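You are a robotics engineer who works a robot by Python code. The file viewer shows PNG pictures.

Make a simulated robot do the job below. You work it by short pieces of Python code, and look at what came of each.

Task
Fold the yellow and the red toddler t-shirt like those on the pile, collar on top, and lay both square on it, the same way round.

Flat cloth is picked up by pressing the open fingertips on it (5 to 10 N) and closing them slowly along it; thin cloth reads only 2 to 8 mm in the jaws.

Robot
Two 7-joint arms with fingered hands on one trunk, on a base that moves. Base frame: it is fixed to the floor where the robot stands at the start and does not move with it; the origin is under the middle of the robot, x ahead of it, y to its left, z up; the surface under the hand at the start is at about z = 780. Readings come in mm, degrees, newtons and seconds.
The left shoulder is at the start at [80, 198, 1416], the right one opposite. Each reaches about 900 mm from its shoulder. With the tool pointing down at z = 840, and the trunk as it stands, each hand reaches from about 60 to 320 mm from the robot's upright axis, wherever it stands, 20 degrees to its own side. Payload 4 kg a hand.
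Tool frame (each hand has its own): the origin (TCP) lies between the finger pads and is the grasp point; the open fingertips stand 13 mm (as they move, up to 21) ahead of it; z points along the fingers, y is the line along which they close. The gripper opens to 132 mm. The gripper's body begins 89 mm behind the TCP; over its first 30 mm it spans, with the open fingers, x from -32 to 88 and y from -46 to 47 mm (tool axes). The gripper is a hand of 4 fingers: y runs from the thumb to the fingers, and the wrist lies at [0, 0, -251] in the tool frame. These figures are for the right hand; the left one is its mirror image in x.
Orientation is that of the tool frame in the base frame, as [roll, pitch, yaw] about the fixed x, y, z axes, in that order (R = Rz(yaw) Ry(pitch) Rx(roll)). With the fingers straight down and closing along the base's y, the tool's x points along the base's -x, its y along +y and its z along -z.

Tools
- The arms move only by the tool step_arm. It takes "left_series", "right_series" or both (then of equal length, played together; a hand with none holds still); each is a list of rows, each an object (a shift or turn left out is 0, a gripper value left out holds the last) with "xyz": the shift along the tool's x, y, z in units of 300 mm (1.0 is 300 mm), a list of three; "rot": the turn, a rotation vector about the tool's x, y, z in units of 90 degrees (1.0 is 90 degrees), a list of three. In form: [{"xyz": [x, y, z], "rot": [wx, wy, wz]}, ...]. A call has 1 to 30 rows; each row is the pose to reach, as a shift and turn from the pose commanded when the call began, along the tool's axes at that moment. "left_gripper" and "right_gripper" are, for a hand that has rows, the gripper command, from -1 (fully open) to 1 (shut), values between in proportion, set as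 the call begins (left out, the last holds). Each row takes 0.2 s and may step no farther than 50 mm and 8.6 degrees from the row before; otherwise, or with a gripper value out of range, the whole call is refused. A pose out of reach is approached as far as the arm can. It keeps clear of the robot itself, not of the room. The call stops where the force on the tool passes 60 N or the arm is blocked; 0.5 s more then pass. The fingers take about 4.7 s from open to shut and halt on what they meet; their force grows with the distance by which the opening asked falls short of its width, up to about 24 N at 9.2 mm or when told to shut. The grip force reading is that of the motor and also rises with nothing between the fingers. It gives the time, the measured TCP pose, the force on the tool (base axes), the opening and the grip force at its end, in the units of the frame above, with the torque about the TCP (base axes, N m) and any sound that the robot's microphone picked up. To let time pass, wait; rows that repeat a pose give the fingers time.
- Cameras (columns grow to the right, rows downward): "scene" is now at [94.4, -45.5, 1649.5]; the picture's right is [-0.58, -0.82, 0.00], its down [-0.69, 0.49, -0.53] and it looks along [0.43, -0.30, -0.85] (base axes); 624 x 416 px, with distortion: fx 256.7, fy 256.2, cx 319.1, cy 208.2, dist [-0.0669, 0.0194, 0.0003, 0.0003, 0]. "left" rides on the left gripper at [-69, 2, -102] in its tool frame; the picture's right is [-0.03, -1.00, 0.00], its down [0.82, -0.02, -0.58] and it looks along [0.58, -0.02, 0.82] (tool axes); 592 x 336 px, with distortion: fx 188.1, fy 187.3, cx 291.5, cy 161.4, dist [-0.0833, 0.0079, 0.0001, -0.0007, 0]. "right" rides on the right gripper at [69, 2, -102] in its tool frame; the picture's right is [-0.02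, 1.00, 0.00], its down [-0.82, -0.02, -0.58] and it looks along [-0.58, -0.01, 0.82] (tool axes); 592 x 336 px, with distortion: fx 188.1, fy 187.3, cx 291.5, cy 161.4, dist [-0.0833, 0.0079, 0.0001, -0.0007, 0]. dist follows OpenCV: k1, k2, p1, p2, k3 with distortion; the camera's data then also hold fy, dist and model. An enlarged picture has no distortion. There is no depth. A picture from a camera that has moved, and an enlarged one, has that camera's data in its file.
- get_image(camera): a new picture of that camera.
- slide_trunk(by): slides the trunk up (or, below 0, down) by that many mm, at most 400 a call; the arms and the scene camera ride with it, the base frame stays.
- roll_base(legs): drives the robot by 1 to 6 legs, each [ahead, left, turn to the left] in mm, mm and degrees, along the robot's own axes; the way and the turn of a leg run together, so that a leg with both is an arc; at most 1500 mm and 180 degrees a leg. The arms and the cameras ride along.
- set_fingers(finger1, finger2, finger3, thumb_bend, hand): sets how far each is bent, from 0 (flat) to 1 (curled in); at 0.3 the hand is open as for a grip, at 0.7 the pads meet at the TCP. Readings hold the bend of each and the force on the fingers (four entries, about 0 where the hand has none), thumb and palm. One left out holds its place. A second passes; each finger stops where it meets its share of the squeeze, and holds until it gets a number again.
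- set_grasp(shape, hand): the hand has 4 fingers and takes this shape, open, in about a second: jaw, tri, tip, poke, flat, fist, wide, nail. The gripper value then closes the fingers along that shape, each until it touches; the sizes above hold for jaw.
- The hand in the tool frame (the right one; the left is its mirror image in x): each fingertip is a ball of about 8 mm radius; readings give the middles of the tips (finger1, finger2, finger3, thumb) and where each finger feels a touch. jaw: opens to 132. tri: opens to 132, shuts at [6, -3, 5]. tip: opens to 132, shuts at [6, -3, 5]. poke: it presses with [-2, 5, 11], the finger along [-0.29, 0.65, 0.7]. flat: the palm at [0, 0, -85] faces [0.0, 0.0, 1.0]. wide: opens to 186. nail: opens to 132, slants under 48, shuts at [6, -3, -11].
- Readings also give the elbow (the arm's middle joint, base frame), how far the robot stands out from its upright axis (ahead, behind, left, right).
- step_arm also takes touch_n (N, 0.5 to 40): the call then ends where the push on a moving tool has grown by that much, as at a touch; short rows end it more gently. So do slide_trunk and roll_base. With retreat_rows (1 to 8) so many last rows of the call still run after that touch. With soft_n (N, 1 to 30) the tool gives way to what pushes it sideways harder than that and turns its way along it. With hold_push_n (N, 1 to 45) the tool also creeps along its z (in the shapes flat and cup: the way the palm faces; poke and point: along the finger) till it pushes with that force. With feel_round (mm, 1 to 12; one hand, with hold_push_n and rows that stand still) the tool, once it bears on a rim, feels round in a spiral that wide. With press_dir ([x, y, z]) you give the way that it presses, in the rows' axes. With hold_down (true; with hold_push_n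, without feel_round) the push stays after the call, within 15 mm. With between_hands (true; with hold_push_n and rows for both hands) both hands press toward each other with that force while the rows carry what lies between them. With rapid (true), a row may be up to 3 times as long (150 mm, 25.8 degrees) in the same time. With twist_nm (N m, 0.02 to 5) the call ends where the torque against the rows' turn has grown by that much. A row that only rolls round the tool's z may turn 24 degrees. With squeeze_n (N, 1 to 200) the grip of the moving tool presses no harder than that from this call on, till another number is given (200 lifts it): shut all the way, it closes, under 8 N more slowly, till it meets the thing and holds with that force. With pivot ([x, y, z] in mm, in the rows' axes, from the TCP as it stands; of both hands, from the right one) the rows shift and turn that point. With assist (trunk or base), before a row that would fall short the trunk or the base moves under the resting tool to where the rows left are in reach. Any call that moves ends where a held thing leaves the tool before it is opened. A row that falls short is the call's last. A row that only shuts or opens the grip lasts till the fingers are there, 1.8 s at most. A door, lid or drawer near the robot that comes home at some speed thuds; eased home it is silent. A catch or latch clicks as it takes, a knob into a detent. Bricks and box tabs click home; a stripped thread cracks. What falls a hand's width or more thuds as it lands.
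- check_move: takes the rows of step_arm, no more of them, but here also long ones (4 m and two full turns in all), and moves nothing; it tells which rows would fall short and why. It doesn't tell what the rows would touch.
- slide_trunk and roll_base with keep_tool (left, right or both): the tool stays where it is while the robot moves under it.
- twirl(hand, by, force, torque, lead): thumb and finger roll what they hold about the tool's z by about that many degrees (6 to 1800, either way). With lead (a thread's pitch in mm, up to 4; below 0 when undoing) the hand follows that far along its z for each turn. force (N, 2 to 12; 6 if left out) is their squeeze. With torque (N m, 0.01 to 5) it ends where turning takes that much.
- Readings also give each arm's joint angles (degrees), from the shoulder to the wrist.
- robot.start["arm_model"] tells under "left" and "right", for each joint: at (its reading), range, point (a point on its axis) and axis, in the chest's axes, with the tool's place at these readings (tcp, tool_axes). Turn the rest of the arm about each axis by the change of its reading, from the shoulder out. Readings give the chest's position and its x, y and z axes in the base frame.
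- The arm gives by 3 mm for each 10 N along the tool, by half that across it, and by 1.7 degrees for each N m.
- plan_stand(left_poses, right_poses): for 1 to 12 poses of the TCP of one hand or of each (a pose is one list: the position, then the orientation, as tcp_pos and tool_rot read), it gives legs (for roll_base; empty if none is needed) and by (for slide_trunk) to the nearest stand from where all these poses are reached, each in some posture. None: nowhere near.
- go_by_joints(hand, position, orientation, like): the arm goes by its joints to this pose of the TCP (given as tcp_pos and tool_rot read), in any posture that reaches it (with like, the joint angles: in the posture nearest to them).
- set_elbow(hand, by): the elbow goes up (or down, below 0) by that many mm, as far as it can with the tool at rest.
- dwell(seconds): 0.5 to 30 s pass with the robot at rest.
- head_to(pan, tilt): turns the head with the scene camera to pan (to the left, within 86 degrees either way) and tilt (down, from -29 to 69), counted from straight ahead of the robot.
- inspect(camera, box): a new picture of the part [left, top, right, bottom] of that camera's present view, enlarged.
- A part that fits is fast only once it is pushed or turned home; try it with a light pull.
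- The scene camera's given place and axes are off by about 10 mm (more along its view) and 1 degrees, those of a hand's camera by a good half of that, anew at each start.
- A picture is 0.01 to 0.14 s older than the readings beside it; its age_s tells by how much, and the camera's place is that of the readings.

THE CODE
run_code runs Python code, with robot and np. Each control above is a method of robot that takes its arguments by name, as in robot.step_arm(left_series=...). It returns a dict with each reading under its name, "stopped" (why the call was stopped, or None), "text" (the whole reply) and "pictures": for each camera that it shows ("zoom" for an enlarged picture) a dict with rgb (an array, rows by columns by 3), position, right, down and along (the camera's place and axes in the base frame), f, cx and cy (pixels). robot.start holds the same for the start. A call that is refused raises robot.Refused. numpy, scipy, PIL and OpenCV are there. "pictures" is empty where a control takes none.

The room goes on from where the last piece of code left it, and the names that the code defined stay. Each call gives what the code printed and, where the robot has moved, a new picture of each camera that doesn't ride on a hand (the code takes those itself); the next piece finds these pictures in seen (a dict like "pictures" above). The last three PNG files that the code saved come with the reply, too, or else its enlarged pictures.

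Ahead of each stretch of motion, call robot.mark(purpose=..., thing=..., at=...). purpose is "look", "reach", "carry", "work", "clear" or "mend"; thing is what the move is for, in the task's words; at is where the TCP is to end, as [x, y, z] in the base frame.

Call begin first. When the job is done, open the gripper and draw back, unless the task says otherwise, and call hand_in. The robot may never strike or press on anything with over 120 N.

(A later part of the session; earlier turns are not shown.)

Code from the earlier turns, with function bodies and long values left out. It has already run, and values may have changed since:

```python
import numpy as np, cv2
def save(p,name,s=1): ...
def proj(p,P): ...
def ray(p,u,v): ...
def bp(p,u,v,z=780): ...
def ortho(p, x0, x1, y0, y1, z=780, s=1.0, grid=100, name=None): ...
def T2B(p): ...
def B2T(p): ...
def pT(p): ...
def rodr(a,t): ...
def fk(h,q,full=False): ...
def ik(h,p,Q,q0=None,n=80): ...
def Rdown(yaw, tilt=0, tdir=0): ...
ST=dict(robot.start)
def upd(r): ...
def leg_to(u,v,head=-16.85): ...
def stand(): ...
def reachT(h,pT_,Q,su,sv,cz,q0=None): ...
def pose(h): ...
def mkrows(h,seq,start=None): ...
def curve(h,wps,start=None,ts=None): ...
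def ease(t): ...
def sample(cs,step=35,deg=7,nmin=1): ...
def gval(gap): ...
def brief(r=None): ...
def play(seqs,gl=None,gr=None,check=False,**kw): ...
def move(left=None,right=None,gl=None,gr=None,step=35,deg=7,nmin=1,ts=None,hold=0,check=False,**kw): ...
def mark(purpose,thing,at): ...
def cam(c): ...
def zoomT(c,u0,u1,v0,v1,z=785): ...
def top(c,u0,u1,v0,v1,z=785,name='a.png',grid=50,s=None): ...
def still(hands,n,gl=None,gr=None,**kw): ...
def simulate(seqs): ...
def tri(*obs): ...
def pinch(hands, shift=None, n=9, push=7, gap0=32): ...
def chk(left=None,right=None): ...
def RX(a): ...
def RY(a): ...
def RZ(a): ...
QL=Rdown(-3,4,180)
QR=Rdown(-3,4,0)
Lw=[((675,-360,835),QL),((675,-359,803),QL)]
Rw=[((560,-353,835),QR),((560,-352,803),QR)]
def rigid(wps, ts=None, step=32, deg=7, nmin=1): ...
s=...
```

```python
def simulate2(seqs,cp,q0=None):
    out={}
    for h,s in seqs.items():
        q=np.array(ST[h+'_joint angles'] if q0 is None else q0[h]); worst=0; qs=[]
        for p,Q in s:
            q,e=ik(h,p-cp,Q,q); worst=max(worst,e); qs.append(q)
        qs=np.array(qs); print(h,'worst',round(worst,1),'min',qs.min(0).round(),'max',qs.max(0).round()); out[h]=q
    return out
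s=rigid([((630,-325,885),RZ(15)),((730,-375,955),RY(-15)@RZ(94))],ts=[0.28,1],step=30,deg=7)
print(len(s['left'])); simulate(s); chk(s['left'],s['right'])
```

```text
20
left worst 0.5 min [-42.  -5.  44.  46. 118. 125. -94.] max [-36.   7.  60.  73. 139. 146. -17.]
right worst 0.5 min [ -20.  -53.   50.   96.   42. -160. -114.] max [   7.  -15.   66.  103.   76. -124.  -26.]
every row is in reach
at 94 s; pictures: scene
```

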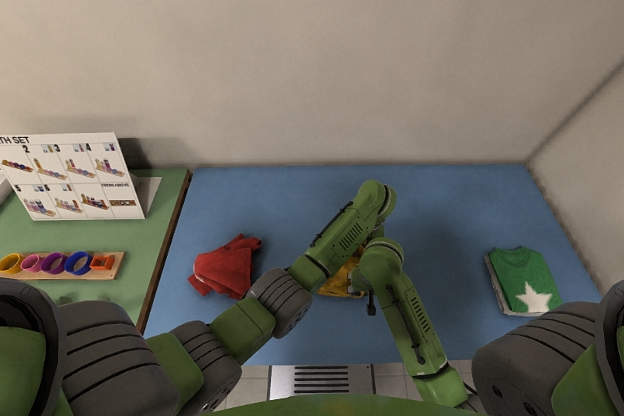

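```python
mark('carry','folded yellow t-shirt to the pile',[500,-753,845])
r=upd(robot.slide_trunk(by=100)); brief(r)
s=rigid([((640,-328,990),RZ(15)),((815,-375,1055),RY(-20)@RZ(94))],ts=[0.28,1],step=30,deg=7)
print(len(s['left'])); simulate(s); chk(s['left'],s['right'])
r=play(s)
save(cam('left'),'l.png',2); save(cam('right'),'r.png',2)
save(robot.inspect(camera='scene',box=[300,100,480,260])['pictures']['zoom'],'z.png',2)
```

```text
left [ 675.4 -341.   899.5] z [-0.07 -0.   -1.  ] y [ 0.05  1.   -0.01] F [-1.5  0.6 -2.3] gap 0.0 grip 24.3 ff [0.0, 0.0, 0.1, 0.1, 0.0, 0.0]
right [ 561.  -333.9  899.4] z [ 0.07 -0.   -1.  ] y [0.05 1.   0.  ] F [-0.7  2.2 -0.2] gap 0.0 grip 24.6 ff [0.0, 0.1, 0.0, 0.0, 0.0, 0.1]
21
left worst 0.5 min [-42.   0.  39.  46. 128. 124. -94.] max [-34.  15.  58.  67. 140. 141. -10.]
right worst 0.5 min [ -20.  -52.   37.   91.   41. -150. -130.] max [   6.    2.   67.  101.   62. -123.  -26.]
every row is in reach
left [ 814.1 -318.3 1055.6] z [ 0.35 -0.07 -0.93] y [-0.94 -0.01 -0.35] F [-1.  -1.  -1.5] gap 0.0 grip 24.1 ff [0.0, 0.0, 0.1, 0.0, 0.0, 0.1]
right [ 814.2 -431.4 1056.6] z [ 0.34  0.07 -0.94] y [-0.94 -0.02 -0.34] F [-0.7  1.6 -1.3] gap 0.0 grip 23.8 ff [0.0, 0.1, 0.0, 0.0, 0.0, 0.1]
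>> left joints allow a turn about the tool's z of: [170.0, -190.0]
>> right joints allow a turn about the tool's z of: [320.0, -50.0]
at 102 s; pictures: scene, l.png, r.png, z.png
```

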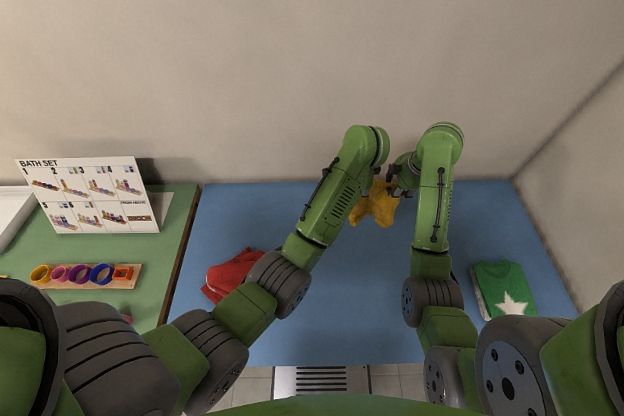

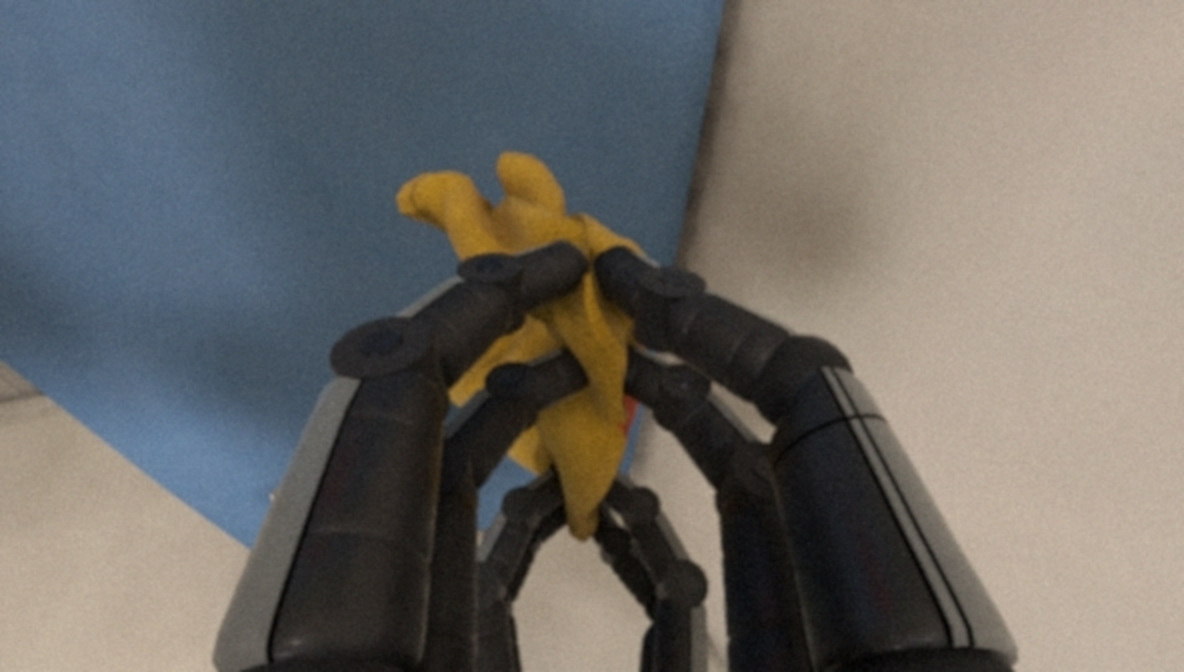

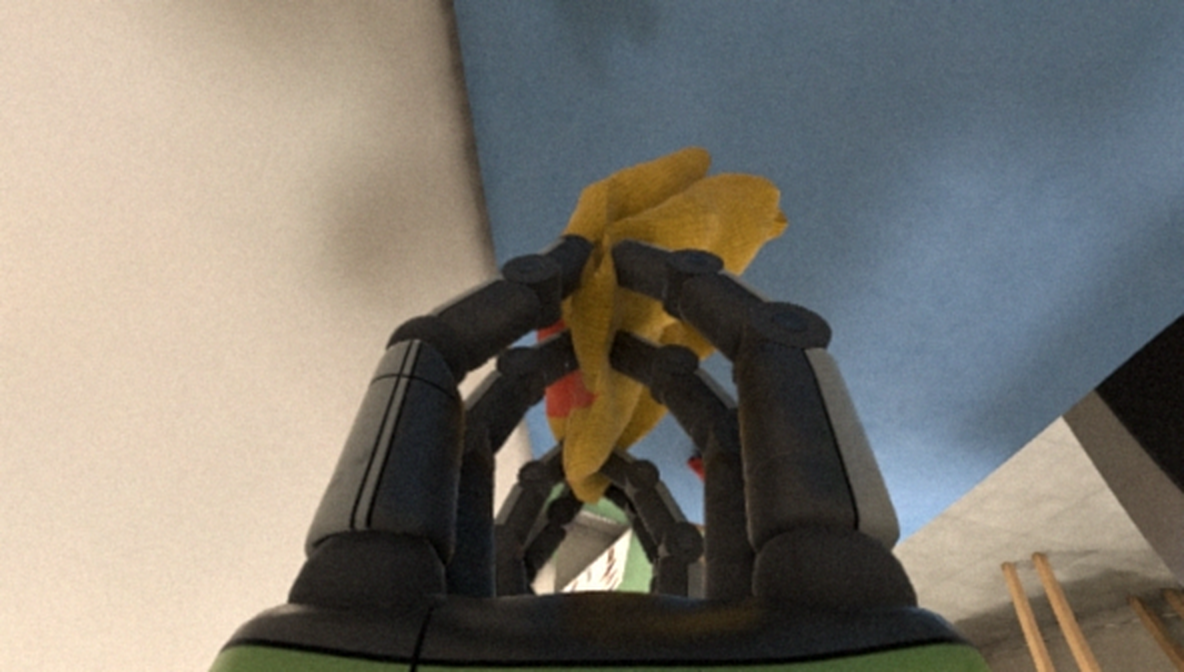

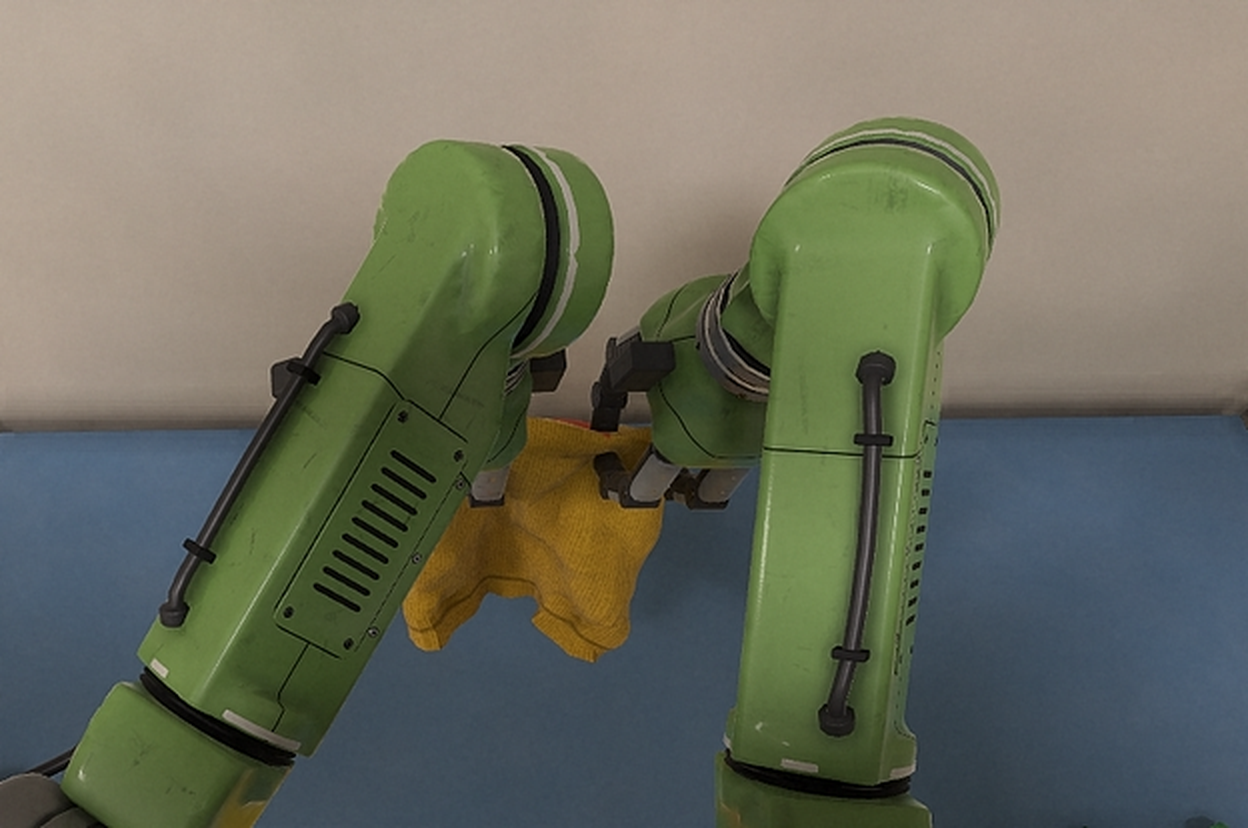

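```python
Zs=robot.inspect(camera='scene',box=[300,100,480,260])['pictures']['zoom']; L=cam('left'); R=cam('right')
print('hemL',tri((Zs,213,325),(L,200,102)))
print('hemR',tri((Zs,296,330),(R,393,110)))
print('hemR2',tri((Zs,268,312),(L,228,200)))
for z in (860,880,900): print(z,bp(pT(L),257,77,z).round(),bp(pT(R),350,75,z).round())
save(robot.inspect(camera='left',box=[180,60,350,230])['pictures']['zoom'],'l.png',2.2)
save(robot.inspect(camera='right',box=[250,60,420,230])['pictures']['zoom'],'r.png',2.2)
save(robot.inspect(camera='scene',box=[335,165,415,235])['pictures']['zoom'],'z.png',2)
```

```text
hemL (array([ 752.3, -325.2,  913.1]), [3.2, 3.2])
hemR (array([ 739.7, -422.8,  923.3]), [1.9, 1.9])
hemR2 (array([ 747.8, -389.3,  994. ]), [23.6, 23.6])
860 [ 833. -320.  860.] [ 799. -439.  860.]
880 [ 829. -314.  880.] [ 797. -444.  880.]
900 [ 825. -309.  900.] [ 796. -448.  900.]
at 102 s; pictures: l.png, r.png, z.png
```

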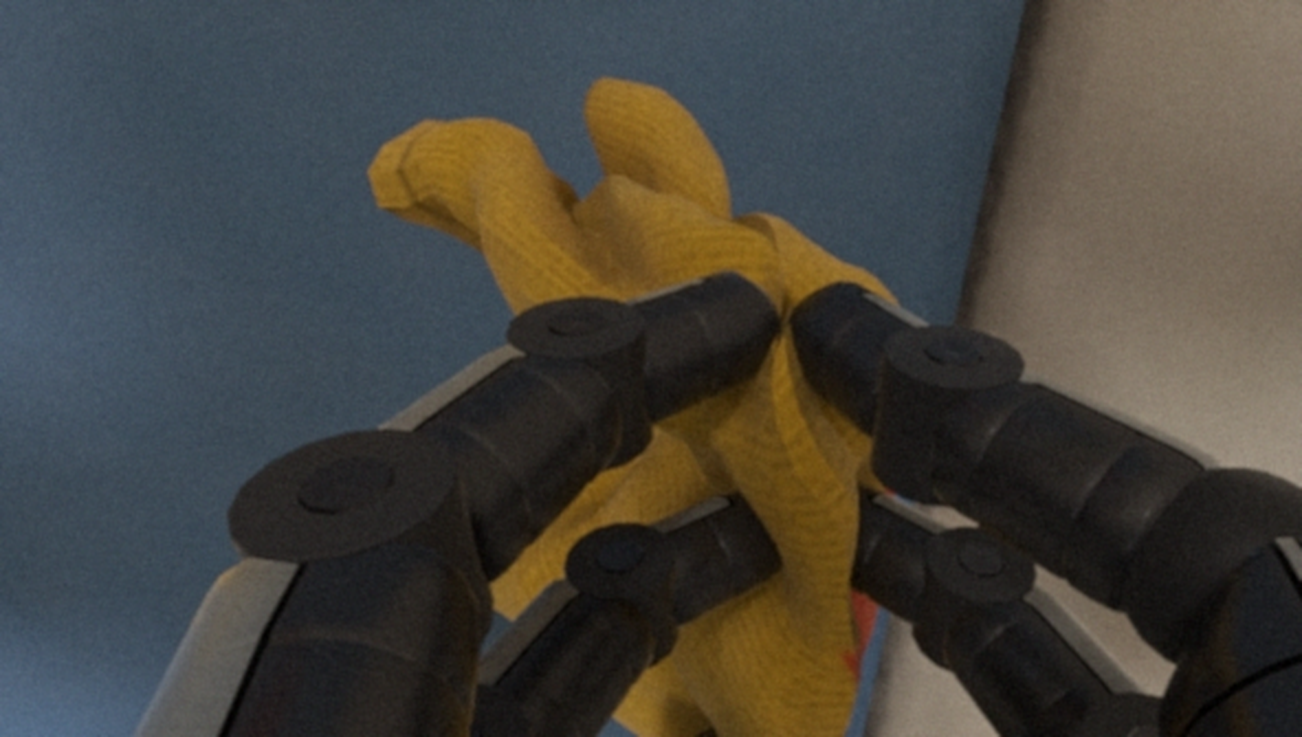

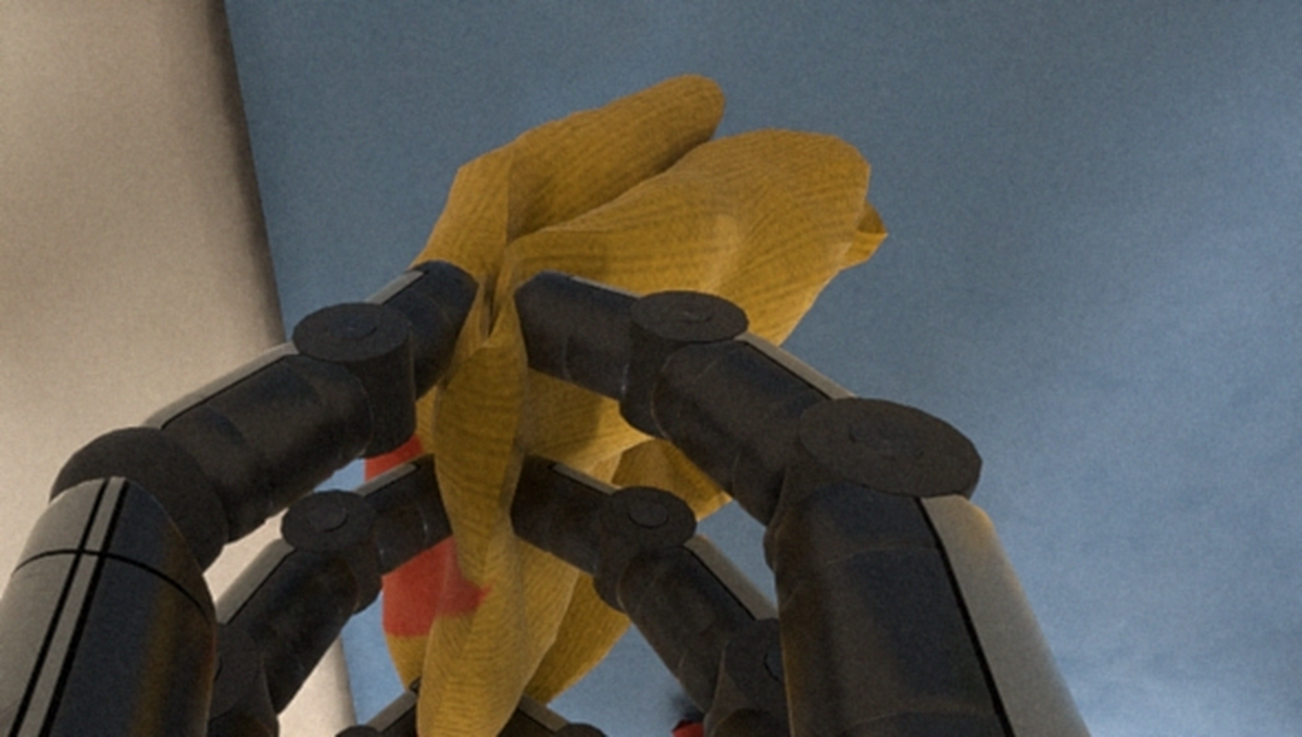

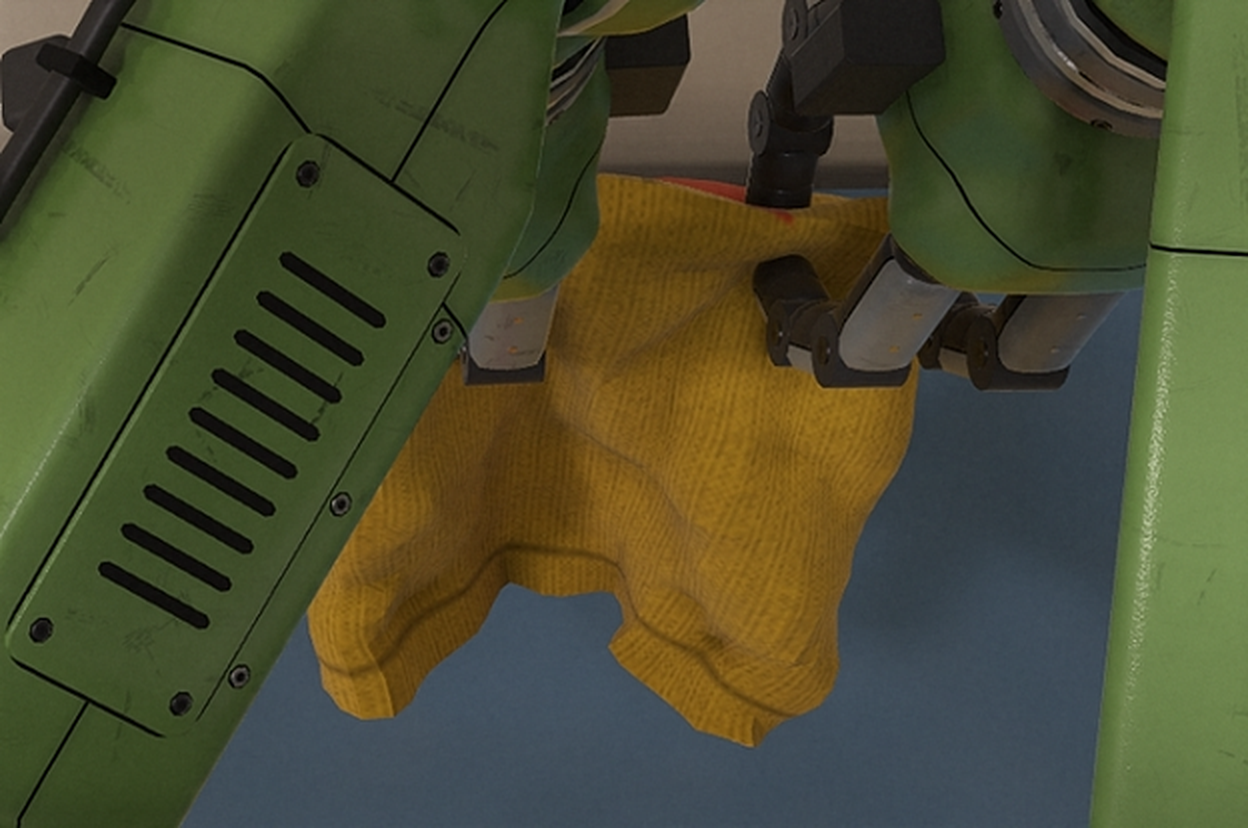

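```python
print(ST['stands out'],stand())
cv=(pose('left')[0][1]+pose('right')[0][1])/2
leg=leg_to(175,stand()[0][1]+(-808-cv)); print(leg)
r=upd(robot.roll_base(legs=[leg])); brief(r); print(stand(),ST['stands out'])
top('scene',430,720,-960,-680,z=818,name='a.png');
save(cam('left'),'l.png',2); save(cam('right'),'r.png',2)
```

```text
[600.0, 280.0, 290.0, 320.0] (array([ 256.5, -214.2]), -16.8)
[-81.89287015142767, -433.0406795559215, -0.05000000000000071]
left [ 732.5 -757.9 1055.5] z [ 0.35 -0.07 -0.93] y [-0.94 -0.01 -0.35] F [-0.6  0.2 -1.4] gap 0.0 grip 24.0 ff [0.0, 0.0, 0.1, 0.0, 0.0, 0.0]
right [ 732.  -871.1 1056.9] z [ 0.34  0.06 -0.94] y [-0.94 -0.01 -0.34] F [-0.5  0.7 -1.6] gap 0.0 grip 23.9 ff [0.0, 0.0, 0.0, 0.1, 0.1, 0.0]
(array([ 172.8, -652.3]), -16.9) [600.0, 280.0, 290.0, 320.0]
at 107 s; pictures: scene, a.png, l.png, r.png
```

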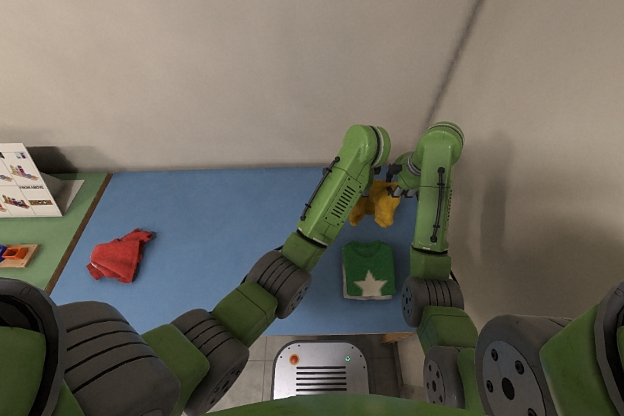

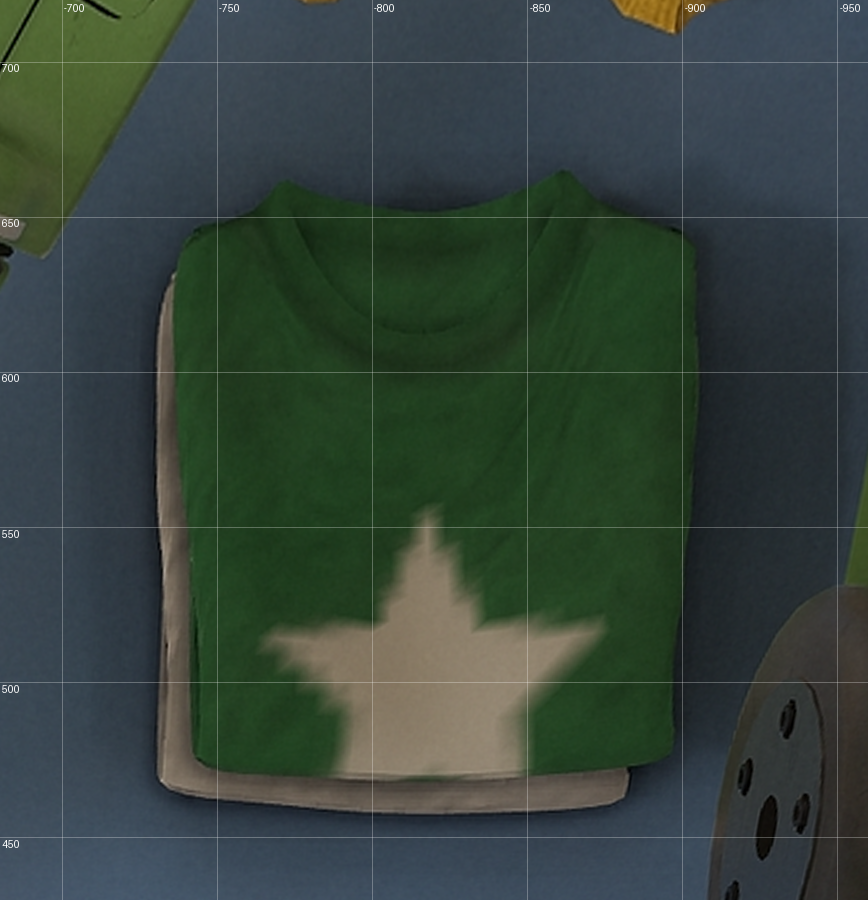

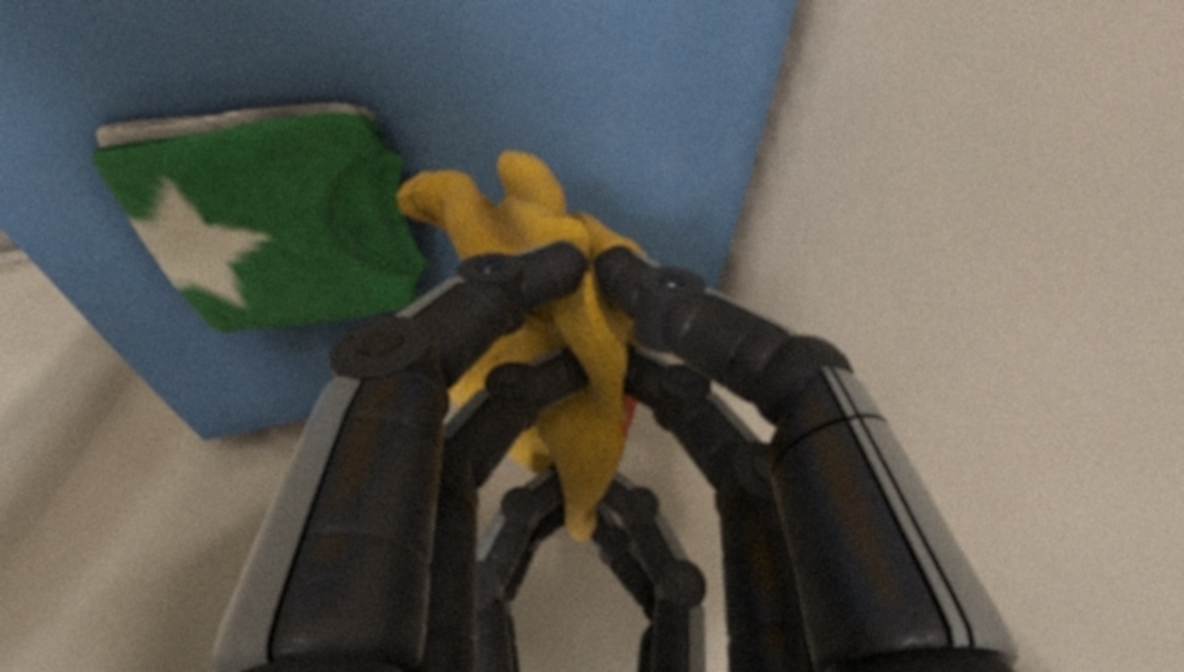

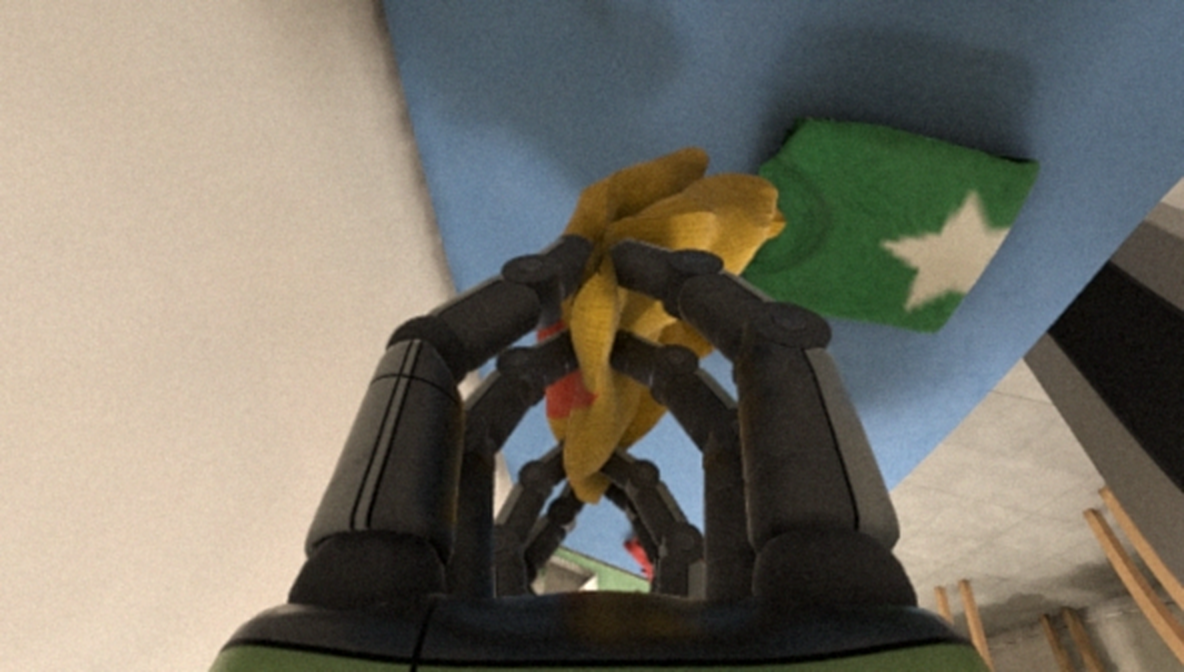

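```python
L=cam('left'); R=cam('right')
print('star top',tri((L,135,119),(R,441,122.5)))
print('star L',tri((L,82.5,88),(R,453,157)))
print('star R',tri((L,123,155),(R,487,94)))
print('near-left',tri((L,47,78),(R,469,165)),'near-right',tri((L,110,165),(R,520,80)))
s=rigid([((775,-811,985),RY(-20)),((765,-811,950),RY(-24)),((660,-811,935),RY(-25)),((560,-811,890),RY(-23)),((497,-811,848),RY(-20))],ts=[0.2,0.32,0.56,0.8,1],step=26,deg=7)
print(len(s['left']),s['left'][-1][1][:,2]); simulate(s); chk(s['left'],s['right'])
```

```text
star top (array([ 560.7, -816.4,  822.7]), [2.3, 2.3])
star L (array([ 516.7, -759.4,  825.9]), [2.8, 2.8])
star R (array([ 521.4, -872. ,  829.9]), [3.7, 3.7])
near-left (array([ 476.8, -742.6,  815.1]), [3.9, 3.9]) near-right (array([ 484.6, -894.8,  817.8]), [3.0, 3.0])
26 [ 0.6463866  -0.07320163 -0.75949054]
left worst 0.4 min [-74. -17.  18.  67. 115.  76.  -8.] max [-36.  15.  37.  91. 134. 120.  52.]
right worst 26.6 min [   1.  -38.  -12.   90.   13. -133. -170.] max [   7.   -1.   38.  133.   55.  -45. -135.]
right hand would fall short: row 16, 17, 18, 19, 20, 21, 22, 23, 24, 25, 26 (row 16: joint 3, 7 at its end (1 is at the shoulder); short by 23.0 mm and 1.0 degrees; no clear posture reaches the last pose from here; it does with the base 100.0 mm ahead and 0.0 to the left; it does with the tool turned by [-10.0, -8.0, -7.0] degrees about the base axes; with assist the robot looks for a place from which the rows are in reach)
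at 107 s; pictures: scene
```

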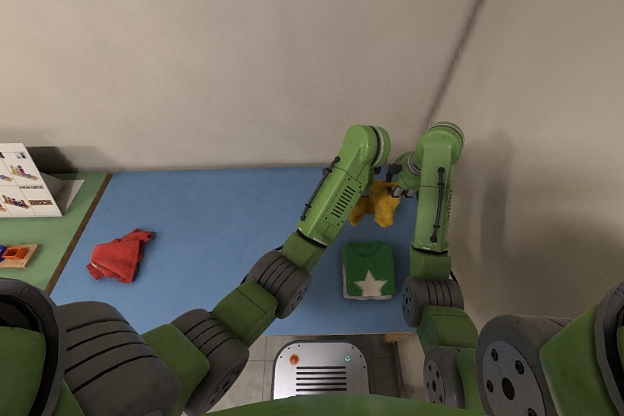

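```python
cp=B2T(ST['chest position']); print(cp)
s1=rigid([((772,-813,1052),RY(-15))],step=20,deg=6)
q1=simulate2(s1,cp)
for dz,tend in ((-100,-15),(-100,-10),(-130,-15)):
    print(dz,tend)
    s2=rigid([((660,-813,938+0),RY(-15)),((560,-813,892),RY(tend)),((497,-813,850),RY(tend))],step=26,deg=7)
    s2={h:[a for a in v if a[0][2]<945] for h,v in s2.items()}
    simulate2(s2,cp+[0,0,dz],q1)
```

```text
[ 176.46973134 -651.30998297 1404.3       ]
left worst 0.0 min [-37.  13.  32.  67. 128. 104.  -8.] max [-37.  15.  37.  72. 130. 121.   1.]
right worst 0.0 min [   6.   -2.   30.   91.   44. -134. -149.] max [   6.   -1.   39.   98.   56. -112. -135.]
-100 -15
left worst 0.4 min [-71. -22.  32.  86. 112. 111.   1.] max [-46.  -4.  39.  99. 121. 115.  29.]
right worst 14.1 min [   9.  -42.   -1.  120.   33. -112. -170.] max [  16.  -24.   30.  145.   45.  -82. -151.]
-100 -10
left worst 0.4 min [-68. -21.  34.  86. 116. 113.   1.] max [-46.  -4.  39.  98. 121. 117.  24.]
right worst 2.0 min [   8.  -46.   -1.  119.   40. -113. -170.] max [  17.  -24.   31.  145.   45.  -94. -150.]
-130 -15
left worst 0.4 min [-71. -23.  36.  86. 109. 117.  -3.] max [-46.  -3.  43. 101. 118. 120.  23.]
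right worst 9.4 min [   9.  -46.    8.  120.   38. -120. -170.] max [  18.  -23.   35.  145.   49.  -89. -146.]
at 107 s; pictures: none, as the robot has not moved
```

```python
for dz,tmid,tend in ((-100,-8,-3),(-100,-10,-6)):
    s2=rigid([((660,-813,938+0),RY(-15)),((560,-813,892),RY(tmid)),((497,-813,850),RY(tend))],step=26,deg=7)
    s2={h:[a for a in v if a[0][2]<945] for h,v in s2.items()}
    simulate2(s2,cp+[0,0,dz],q1)
r=play(s1)
r=upd(robot.slide_trunk(by=-100)); brief(r)
save(cam('left'),'l.png',2); save(cam('right'),'r.png',2)
save(robot.inspect(camera='scene',box=[320,160,440,280])['pictures']['zoom'],'z.png',2)
s=rigid([((680,-813,942),RY(0)),((570,-813,897),RY(7)),((499,-813,852),RY(11))],step=22,deg=7)
print(len(s['left']),s['left'][-1][1][:,2]); simulate(s); chk(s['left'],s['right'])
```

```text
left worst 0.4 min [-63. -20.  36.  86. 118. 113.   1.] max [-46.  -4.  39.  97. 121. 121.  17.]
right worst 0.5 min [   8.  -44.   21.  119.   43. -113. -161.] max [  15.  -24.   31.  133.   46. -106. -150.]
left worst 0.5 min [-65. -21.  35.  86. 117. 113.   1.] max [-46.  -4.  39.  98. 121. 118.  20.]
right worst 0.4 min [   8.  -46.   18.  119.   41. -113. -166.] max [  16.  -24.   31.  134.   45. -100. -150.]
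left [ 770.9 -757.8 1052.2] z [ 0.58 -0.07 -0.81] y [-0.82 -0.02 -0.58] F [-1.6 -1.2 -3.1] gap 0.0 grip 24.4 ff [0.1, 0.0, 0.0, 0.1, 0.0, 0.1]
right [ 771.2 -871.8 1052.4] z [ 0.57  0.06 -0.82] y [-0.82 -0.01 -0.57] F [ 0.1  2.7 -0.4] gap 0.0 grip 23.8 ff [0.1, 0.0, 0.0, 0.1, 0.0, 0.1]
>> left joints allow a turn about the tool's z of: [180.0, -170.0]
>> right joints allow a turn about the tool's z of: [330.0, -20.0]
left [ 770.9 -757.8  952.9] z [ 0.58 -0.07 -0.81] y [-0.81 -0.02 -0.58] F [ 0.1 -0.2 -2.8] gap 0.0 grip 23.8 ff [0.1, 0.0, 0.0, 0.0, 0.1, 0.1]
right [ 770.5 -871.9  953.6] z [ 0.57  0.06 -0.82] y [-0.82 -0.01 -0.57] F [ 0.6  2.1 -0.1] gap 0.0 grip 24.1 ff [0.0, 0.1, 0.0, 0.0, 0.1, 0.1]
17 [ 0.41337413 -0.07105965 -0.90778431]
left worst 0.5 min [-63. -21.  34.  74. 118. 105.   1.] max [-38.  11.  40.  97. 129. 121.  18.]
right worst 0.5 min [   6.  -44.   20.  100.   42. -116. -161.] max [  14.   -3.   32.  133.   47. -105. -148.]
right hand would fall short: row 13, 14, 15, 16, 17 (row 13: the arm would meet the robot's body; short by 6.0 mm and 0.0 degrees; the last pose is in reach with the trunk moved by -100.0 mm; with assist the robot looks for a place from which the rows are in reach)
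at 111 s; pictures: scene, l.png, r.png, z.png
```

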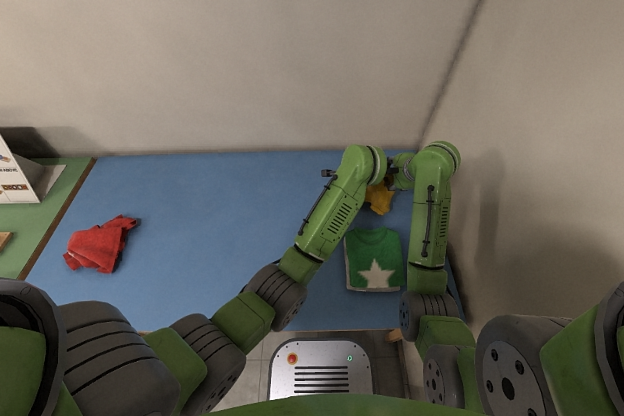

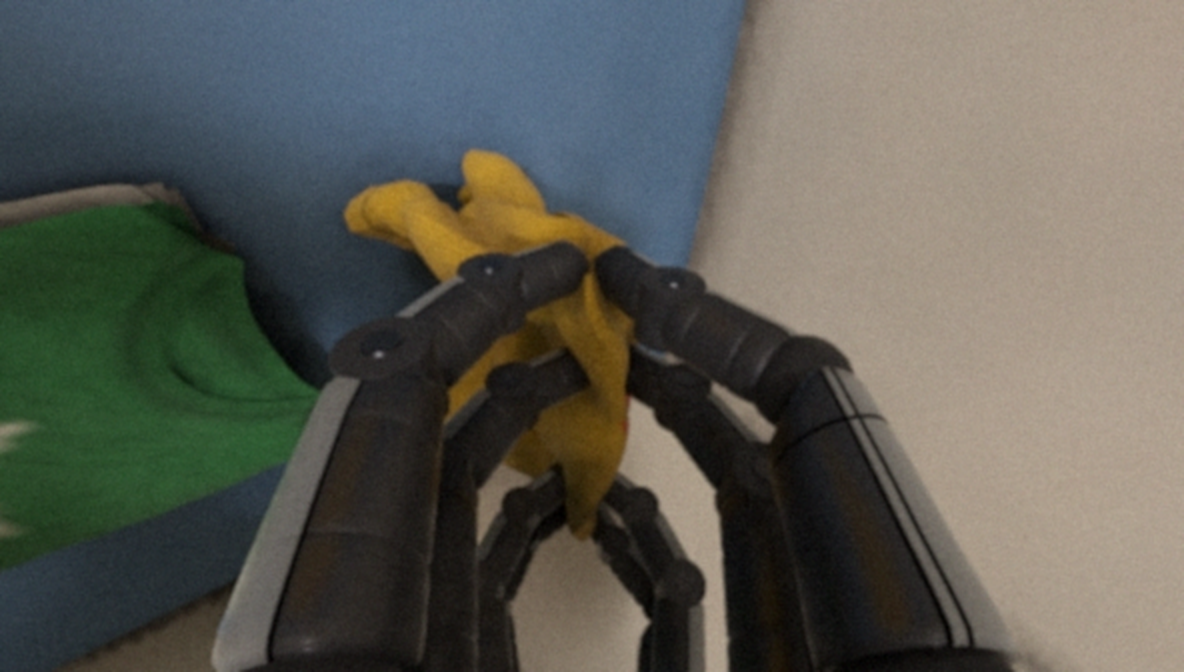

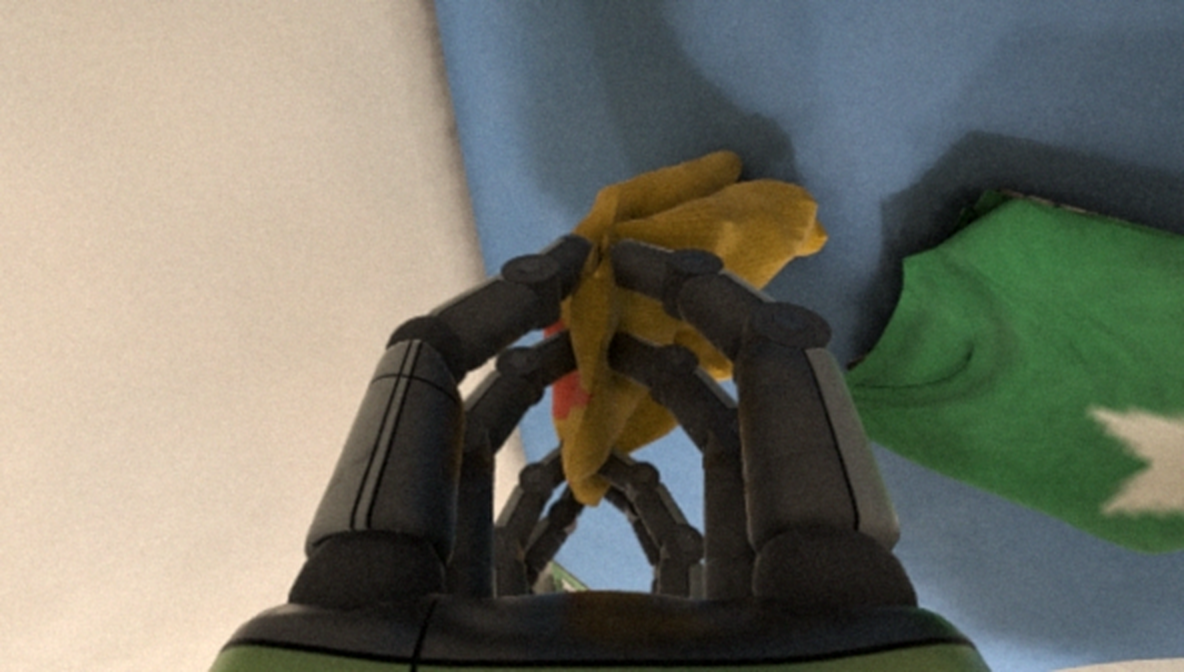

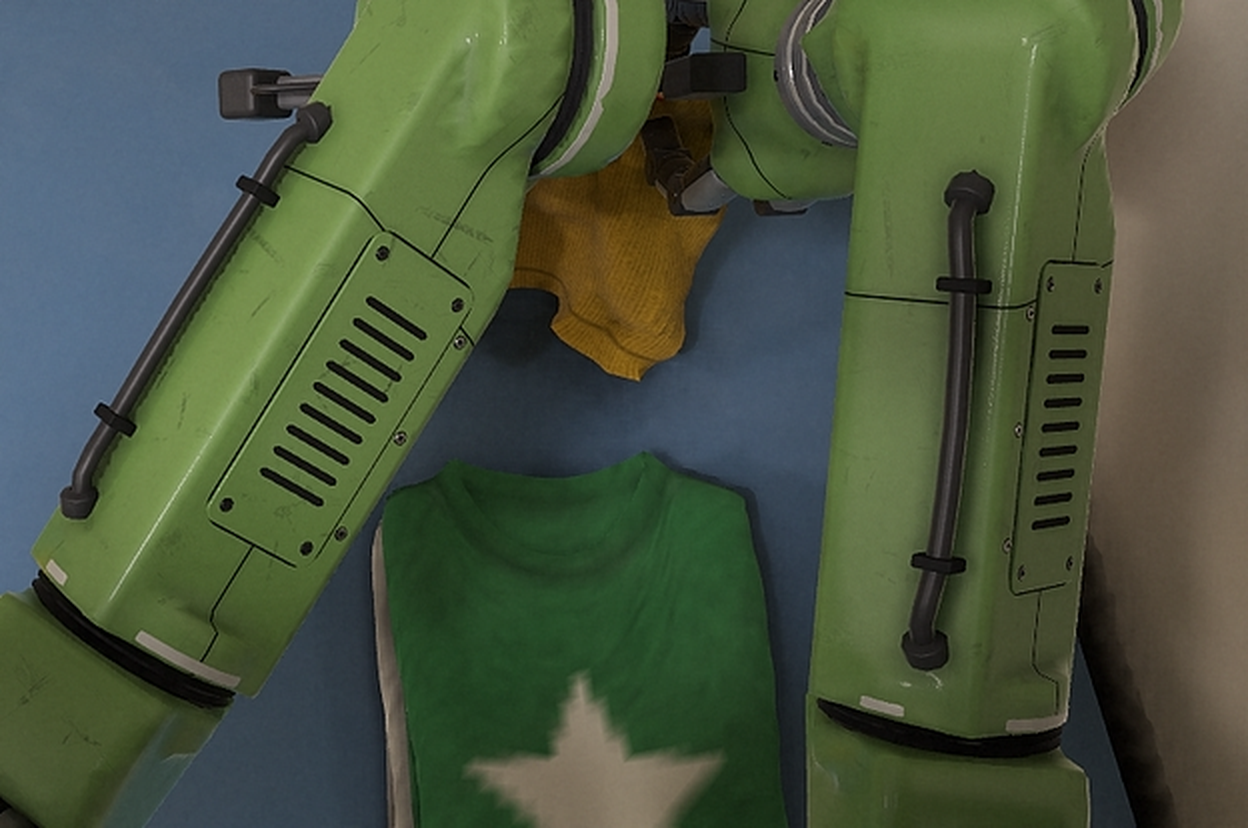

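```python
s=rigid([((742,-813,932),np.eye(3))],step=15); r=play(s)
r=upd(robot.roll_base(legs=[[-90,0,0]])); brief(r); print(stand())
save(cam('left'),'l.png',2); save(cam('right'),'r.png',2)
s=rigid([((570,-813,895),RY(0)),((499,-813,852),RY(2))],step=18,deg=7)
print(len(s['left']),s['left'][-1][1][:,2]); simulate(s); chk(s['left'],s['right'])
```

```text
left [ 742.  -756.2  930.9] z [ 0.58 -0.07 -0.81] y [-0.82 -0.02 -0.58] F [-0.7 -0.6 -2.5] gap 0.0 grip 24.1 ff [0.1, 0.0, 0.0, 0.0, 0.0, 0.1]
right [ 742.1 -870.1  930.9] z [ 0.57  0.06 -0.82] y [-0.82 -0.01 -0.57] F [1.  2.1 1.1] gap 0.0 grip 24.2 ff [0.0, 0.0, 0.1, 0.0, 0.0, 0.1]
>> left joints allow a turn about the tool's z of: [180.0, -170.0]
>> right joints allow a turn about the tool's z of: [330.0, -20.0]
left [ 650.2 -754.9  931.8] z [ 0.58 -0.07 -0.81] y [-0.81 -0.02 -0.58] F [ 0.3  1.5 -3. ] gap 0.0 grip 23.6 ff [0.0, 0.0, 0.1, 0.0, 0.0, 0.0]
right [ 650.5 -868.9  931.8] z [ 0.57  0.06 -0.82] y [-0.82 -0.01 -0.57] F [-0.7  4.2 -0.1] gap 0.0 grip 23.9 ff [0.0, 0.1, 0.0, 0.0, 0.0, 0.0]
(array([  78.3, -651.1]), -16.8)
12 [ 0.55044915 -0.06863177 -0.83204292]
left worst 0.5 min [-55. -13.  32.  78. 123. 104.   4.] max [-40.   6.  34.  91. 129. 104.  19.]
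right worst 0.5 min [   6.  -33.   20.  104.   37. -109. -163.] max [  10.   -9.   29.  123.   42.  -94. -151.]
every row is in reach
at 115 s; pictures: scene, l.png, r.png
```

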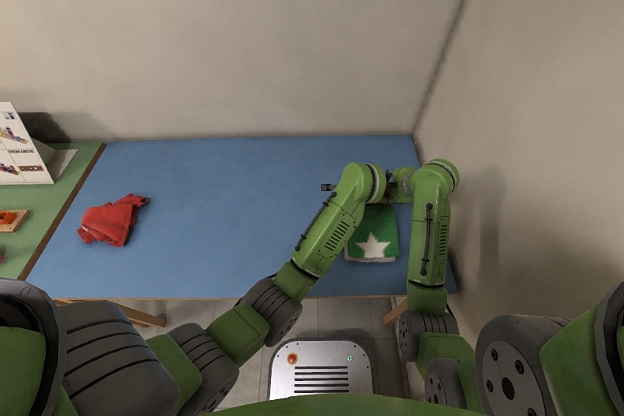

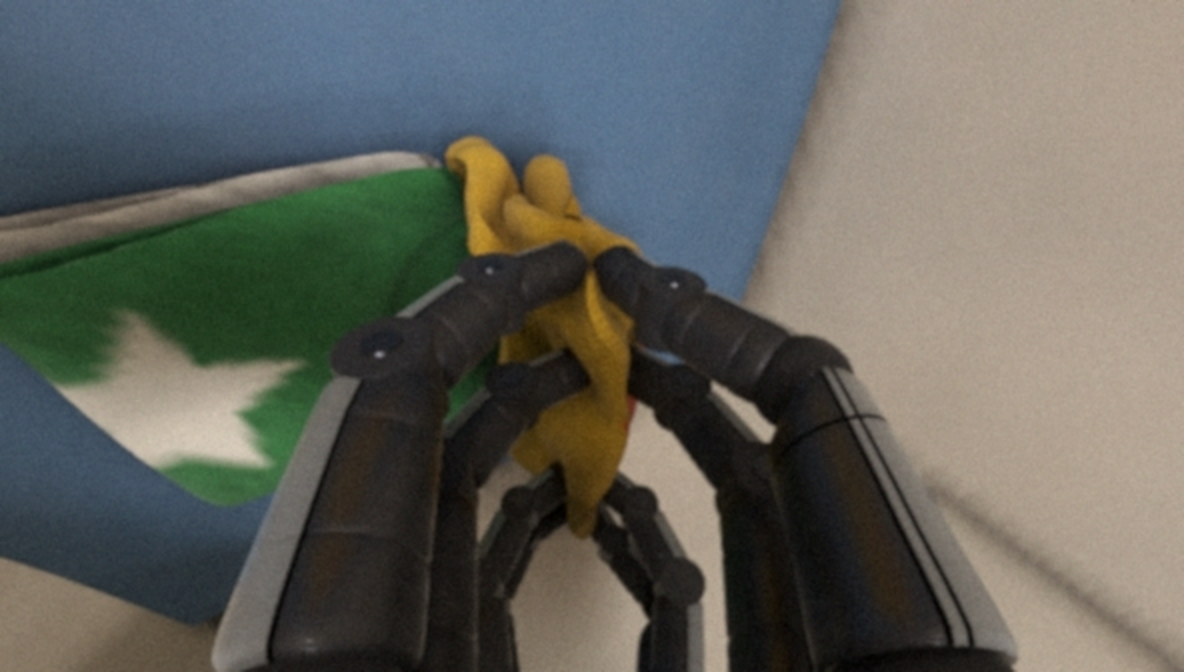

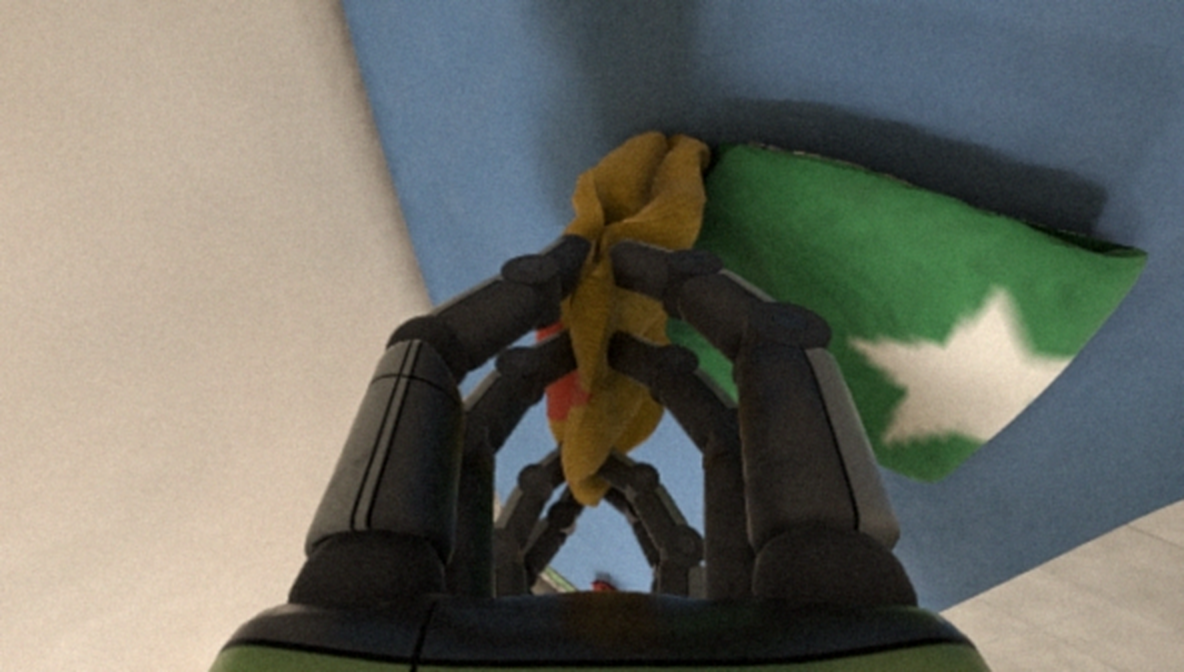

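```python
s=rigid([((570,-813,897),RY(0)),((503,-813,853),RY(2))],step=16,deg=7)
r=play(s)
save(cam('left'),'l.png',2); save(cam('right'),'r.png',2)
top('scene',430,740,-960,-680,z=830,name='a.png');
```

```text
left [ 504.  -757.1  852.5] z [ 0.55 -0.07 -0.83] y [-0.83 -0.01 -0.55] F [ 0.4  0.7 -2.4] gap 0.0 grip 24.0 ff [0.1, 0.0, 0.1, 0.0, 0.1, 0.0]
right [ 504.2 -871.   852.6] z [ 0.54  0.06 -0.84] y [-0.84 -0.02 -0.54] F [-0.6  4.1  0.7] gap 0.0 grip 23.6 ff [0.0, 0.0, 0.0, 0.1, 0.0, 0.0]
>> left joints allow a turn about the tool's z of: [200.0, -150.0]
>> right joints allow a turn about the tool's z of: [150.0, -10.0]
at 119 s; pictures: scene, l.png, r.png, a.png
```

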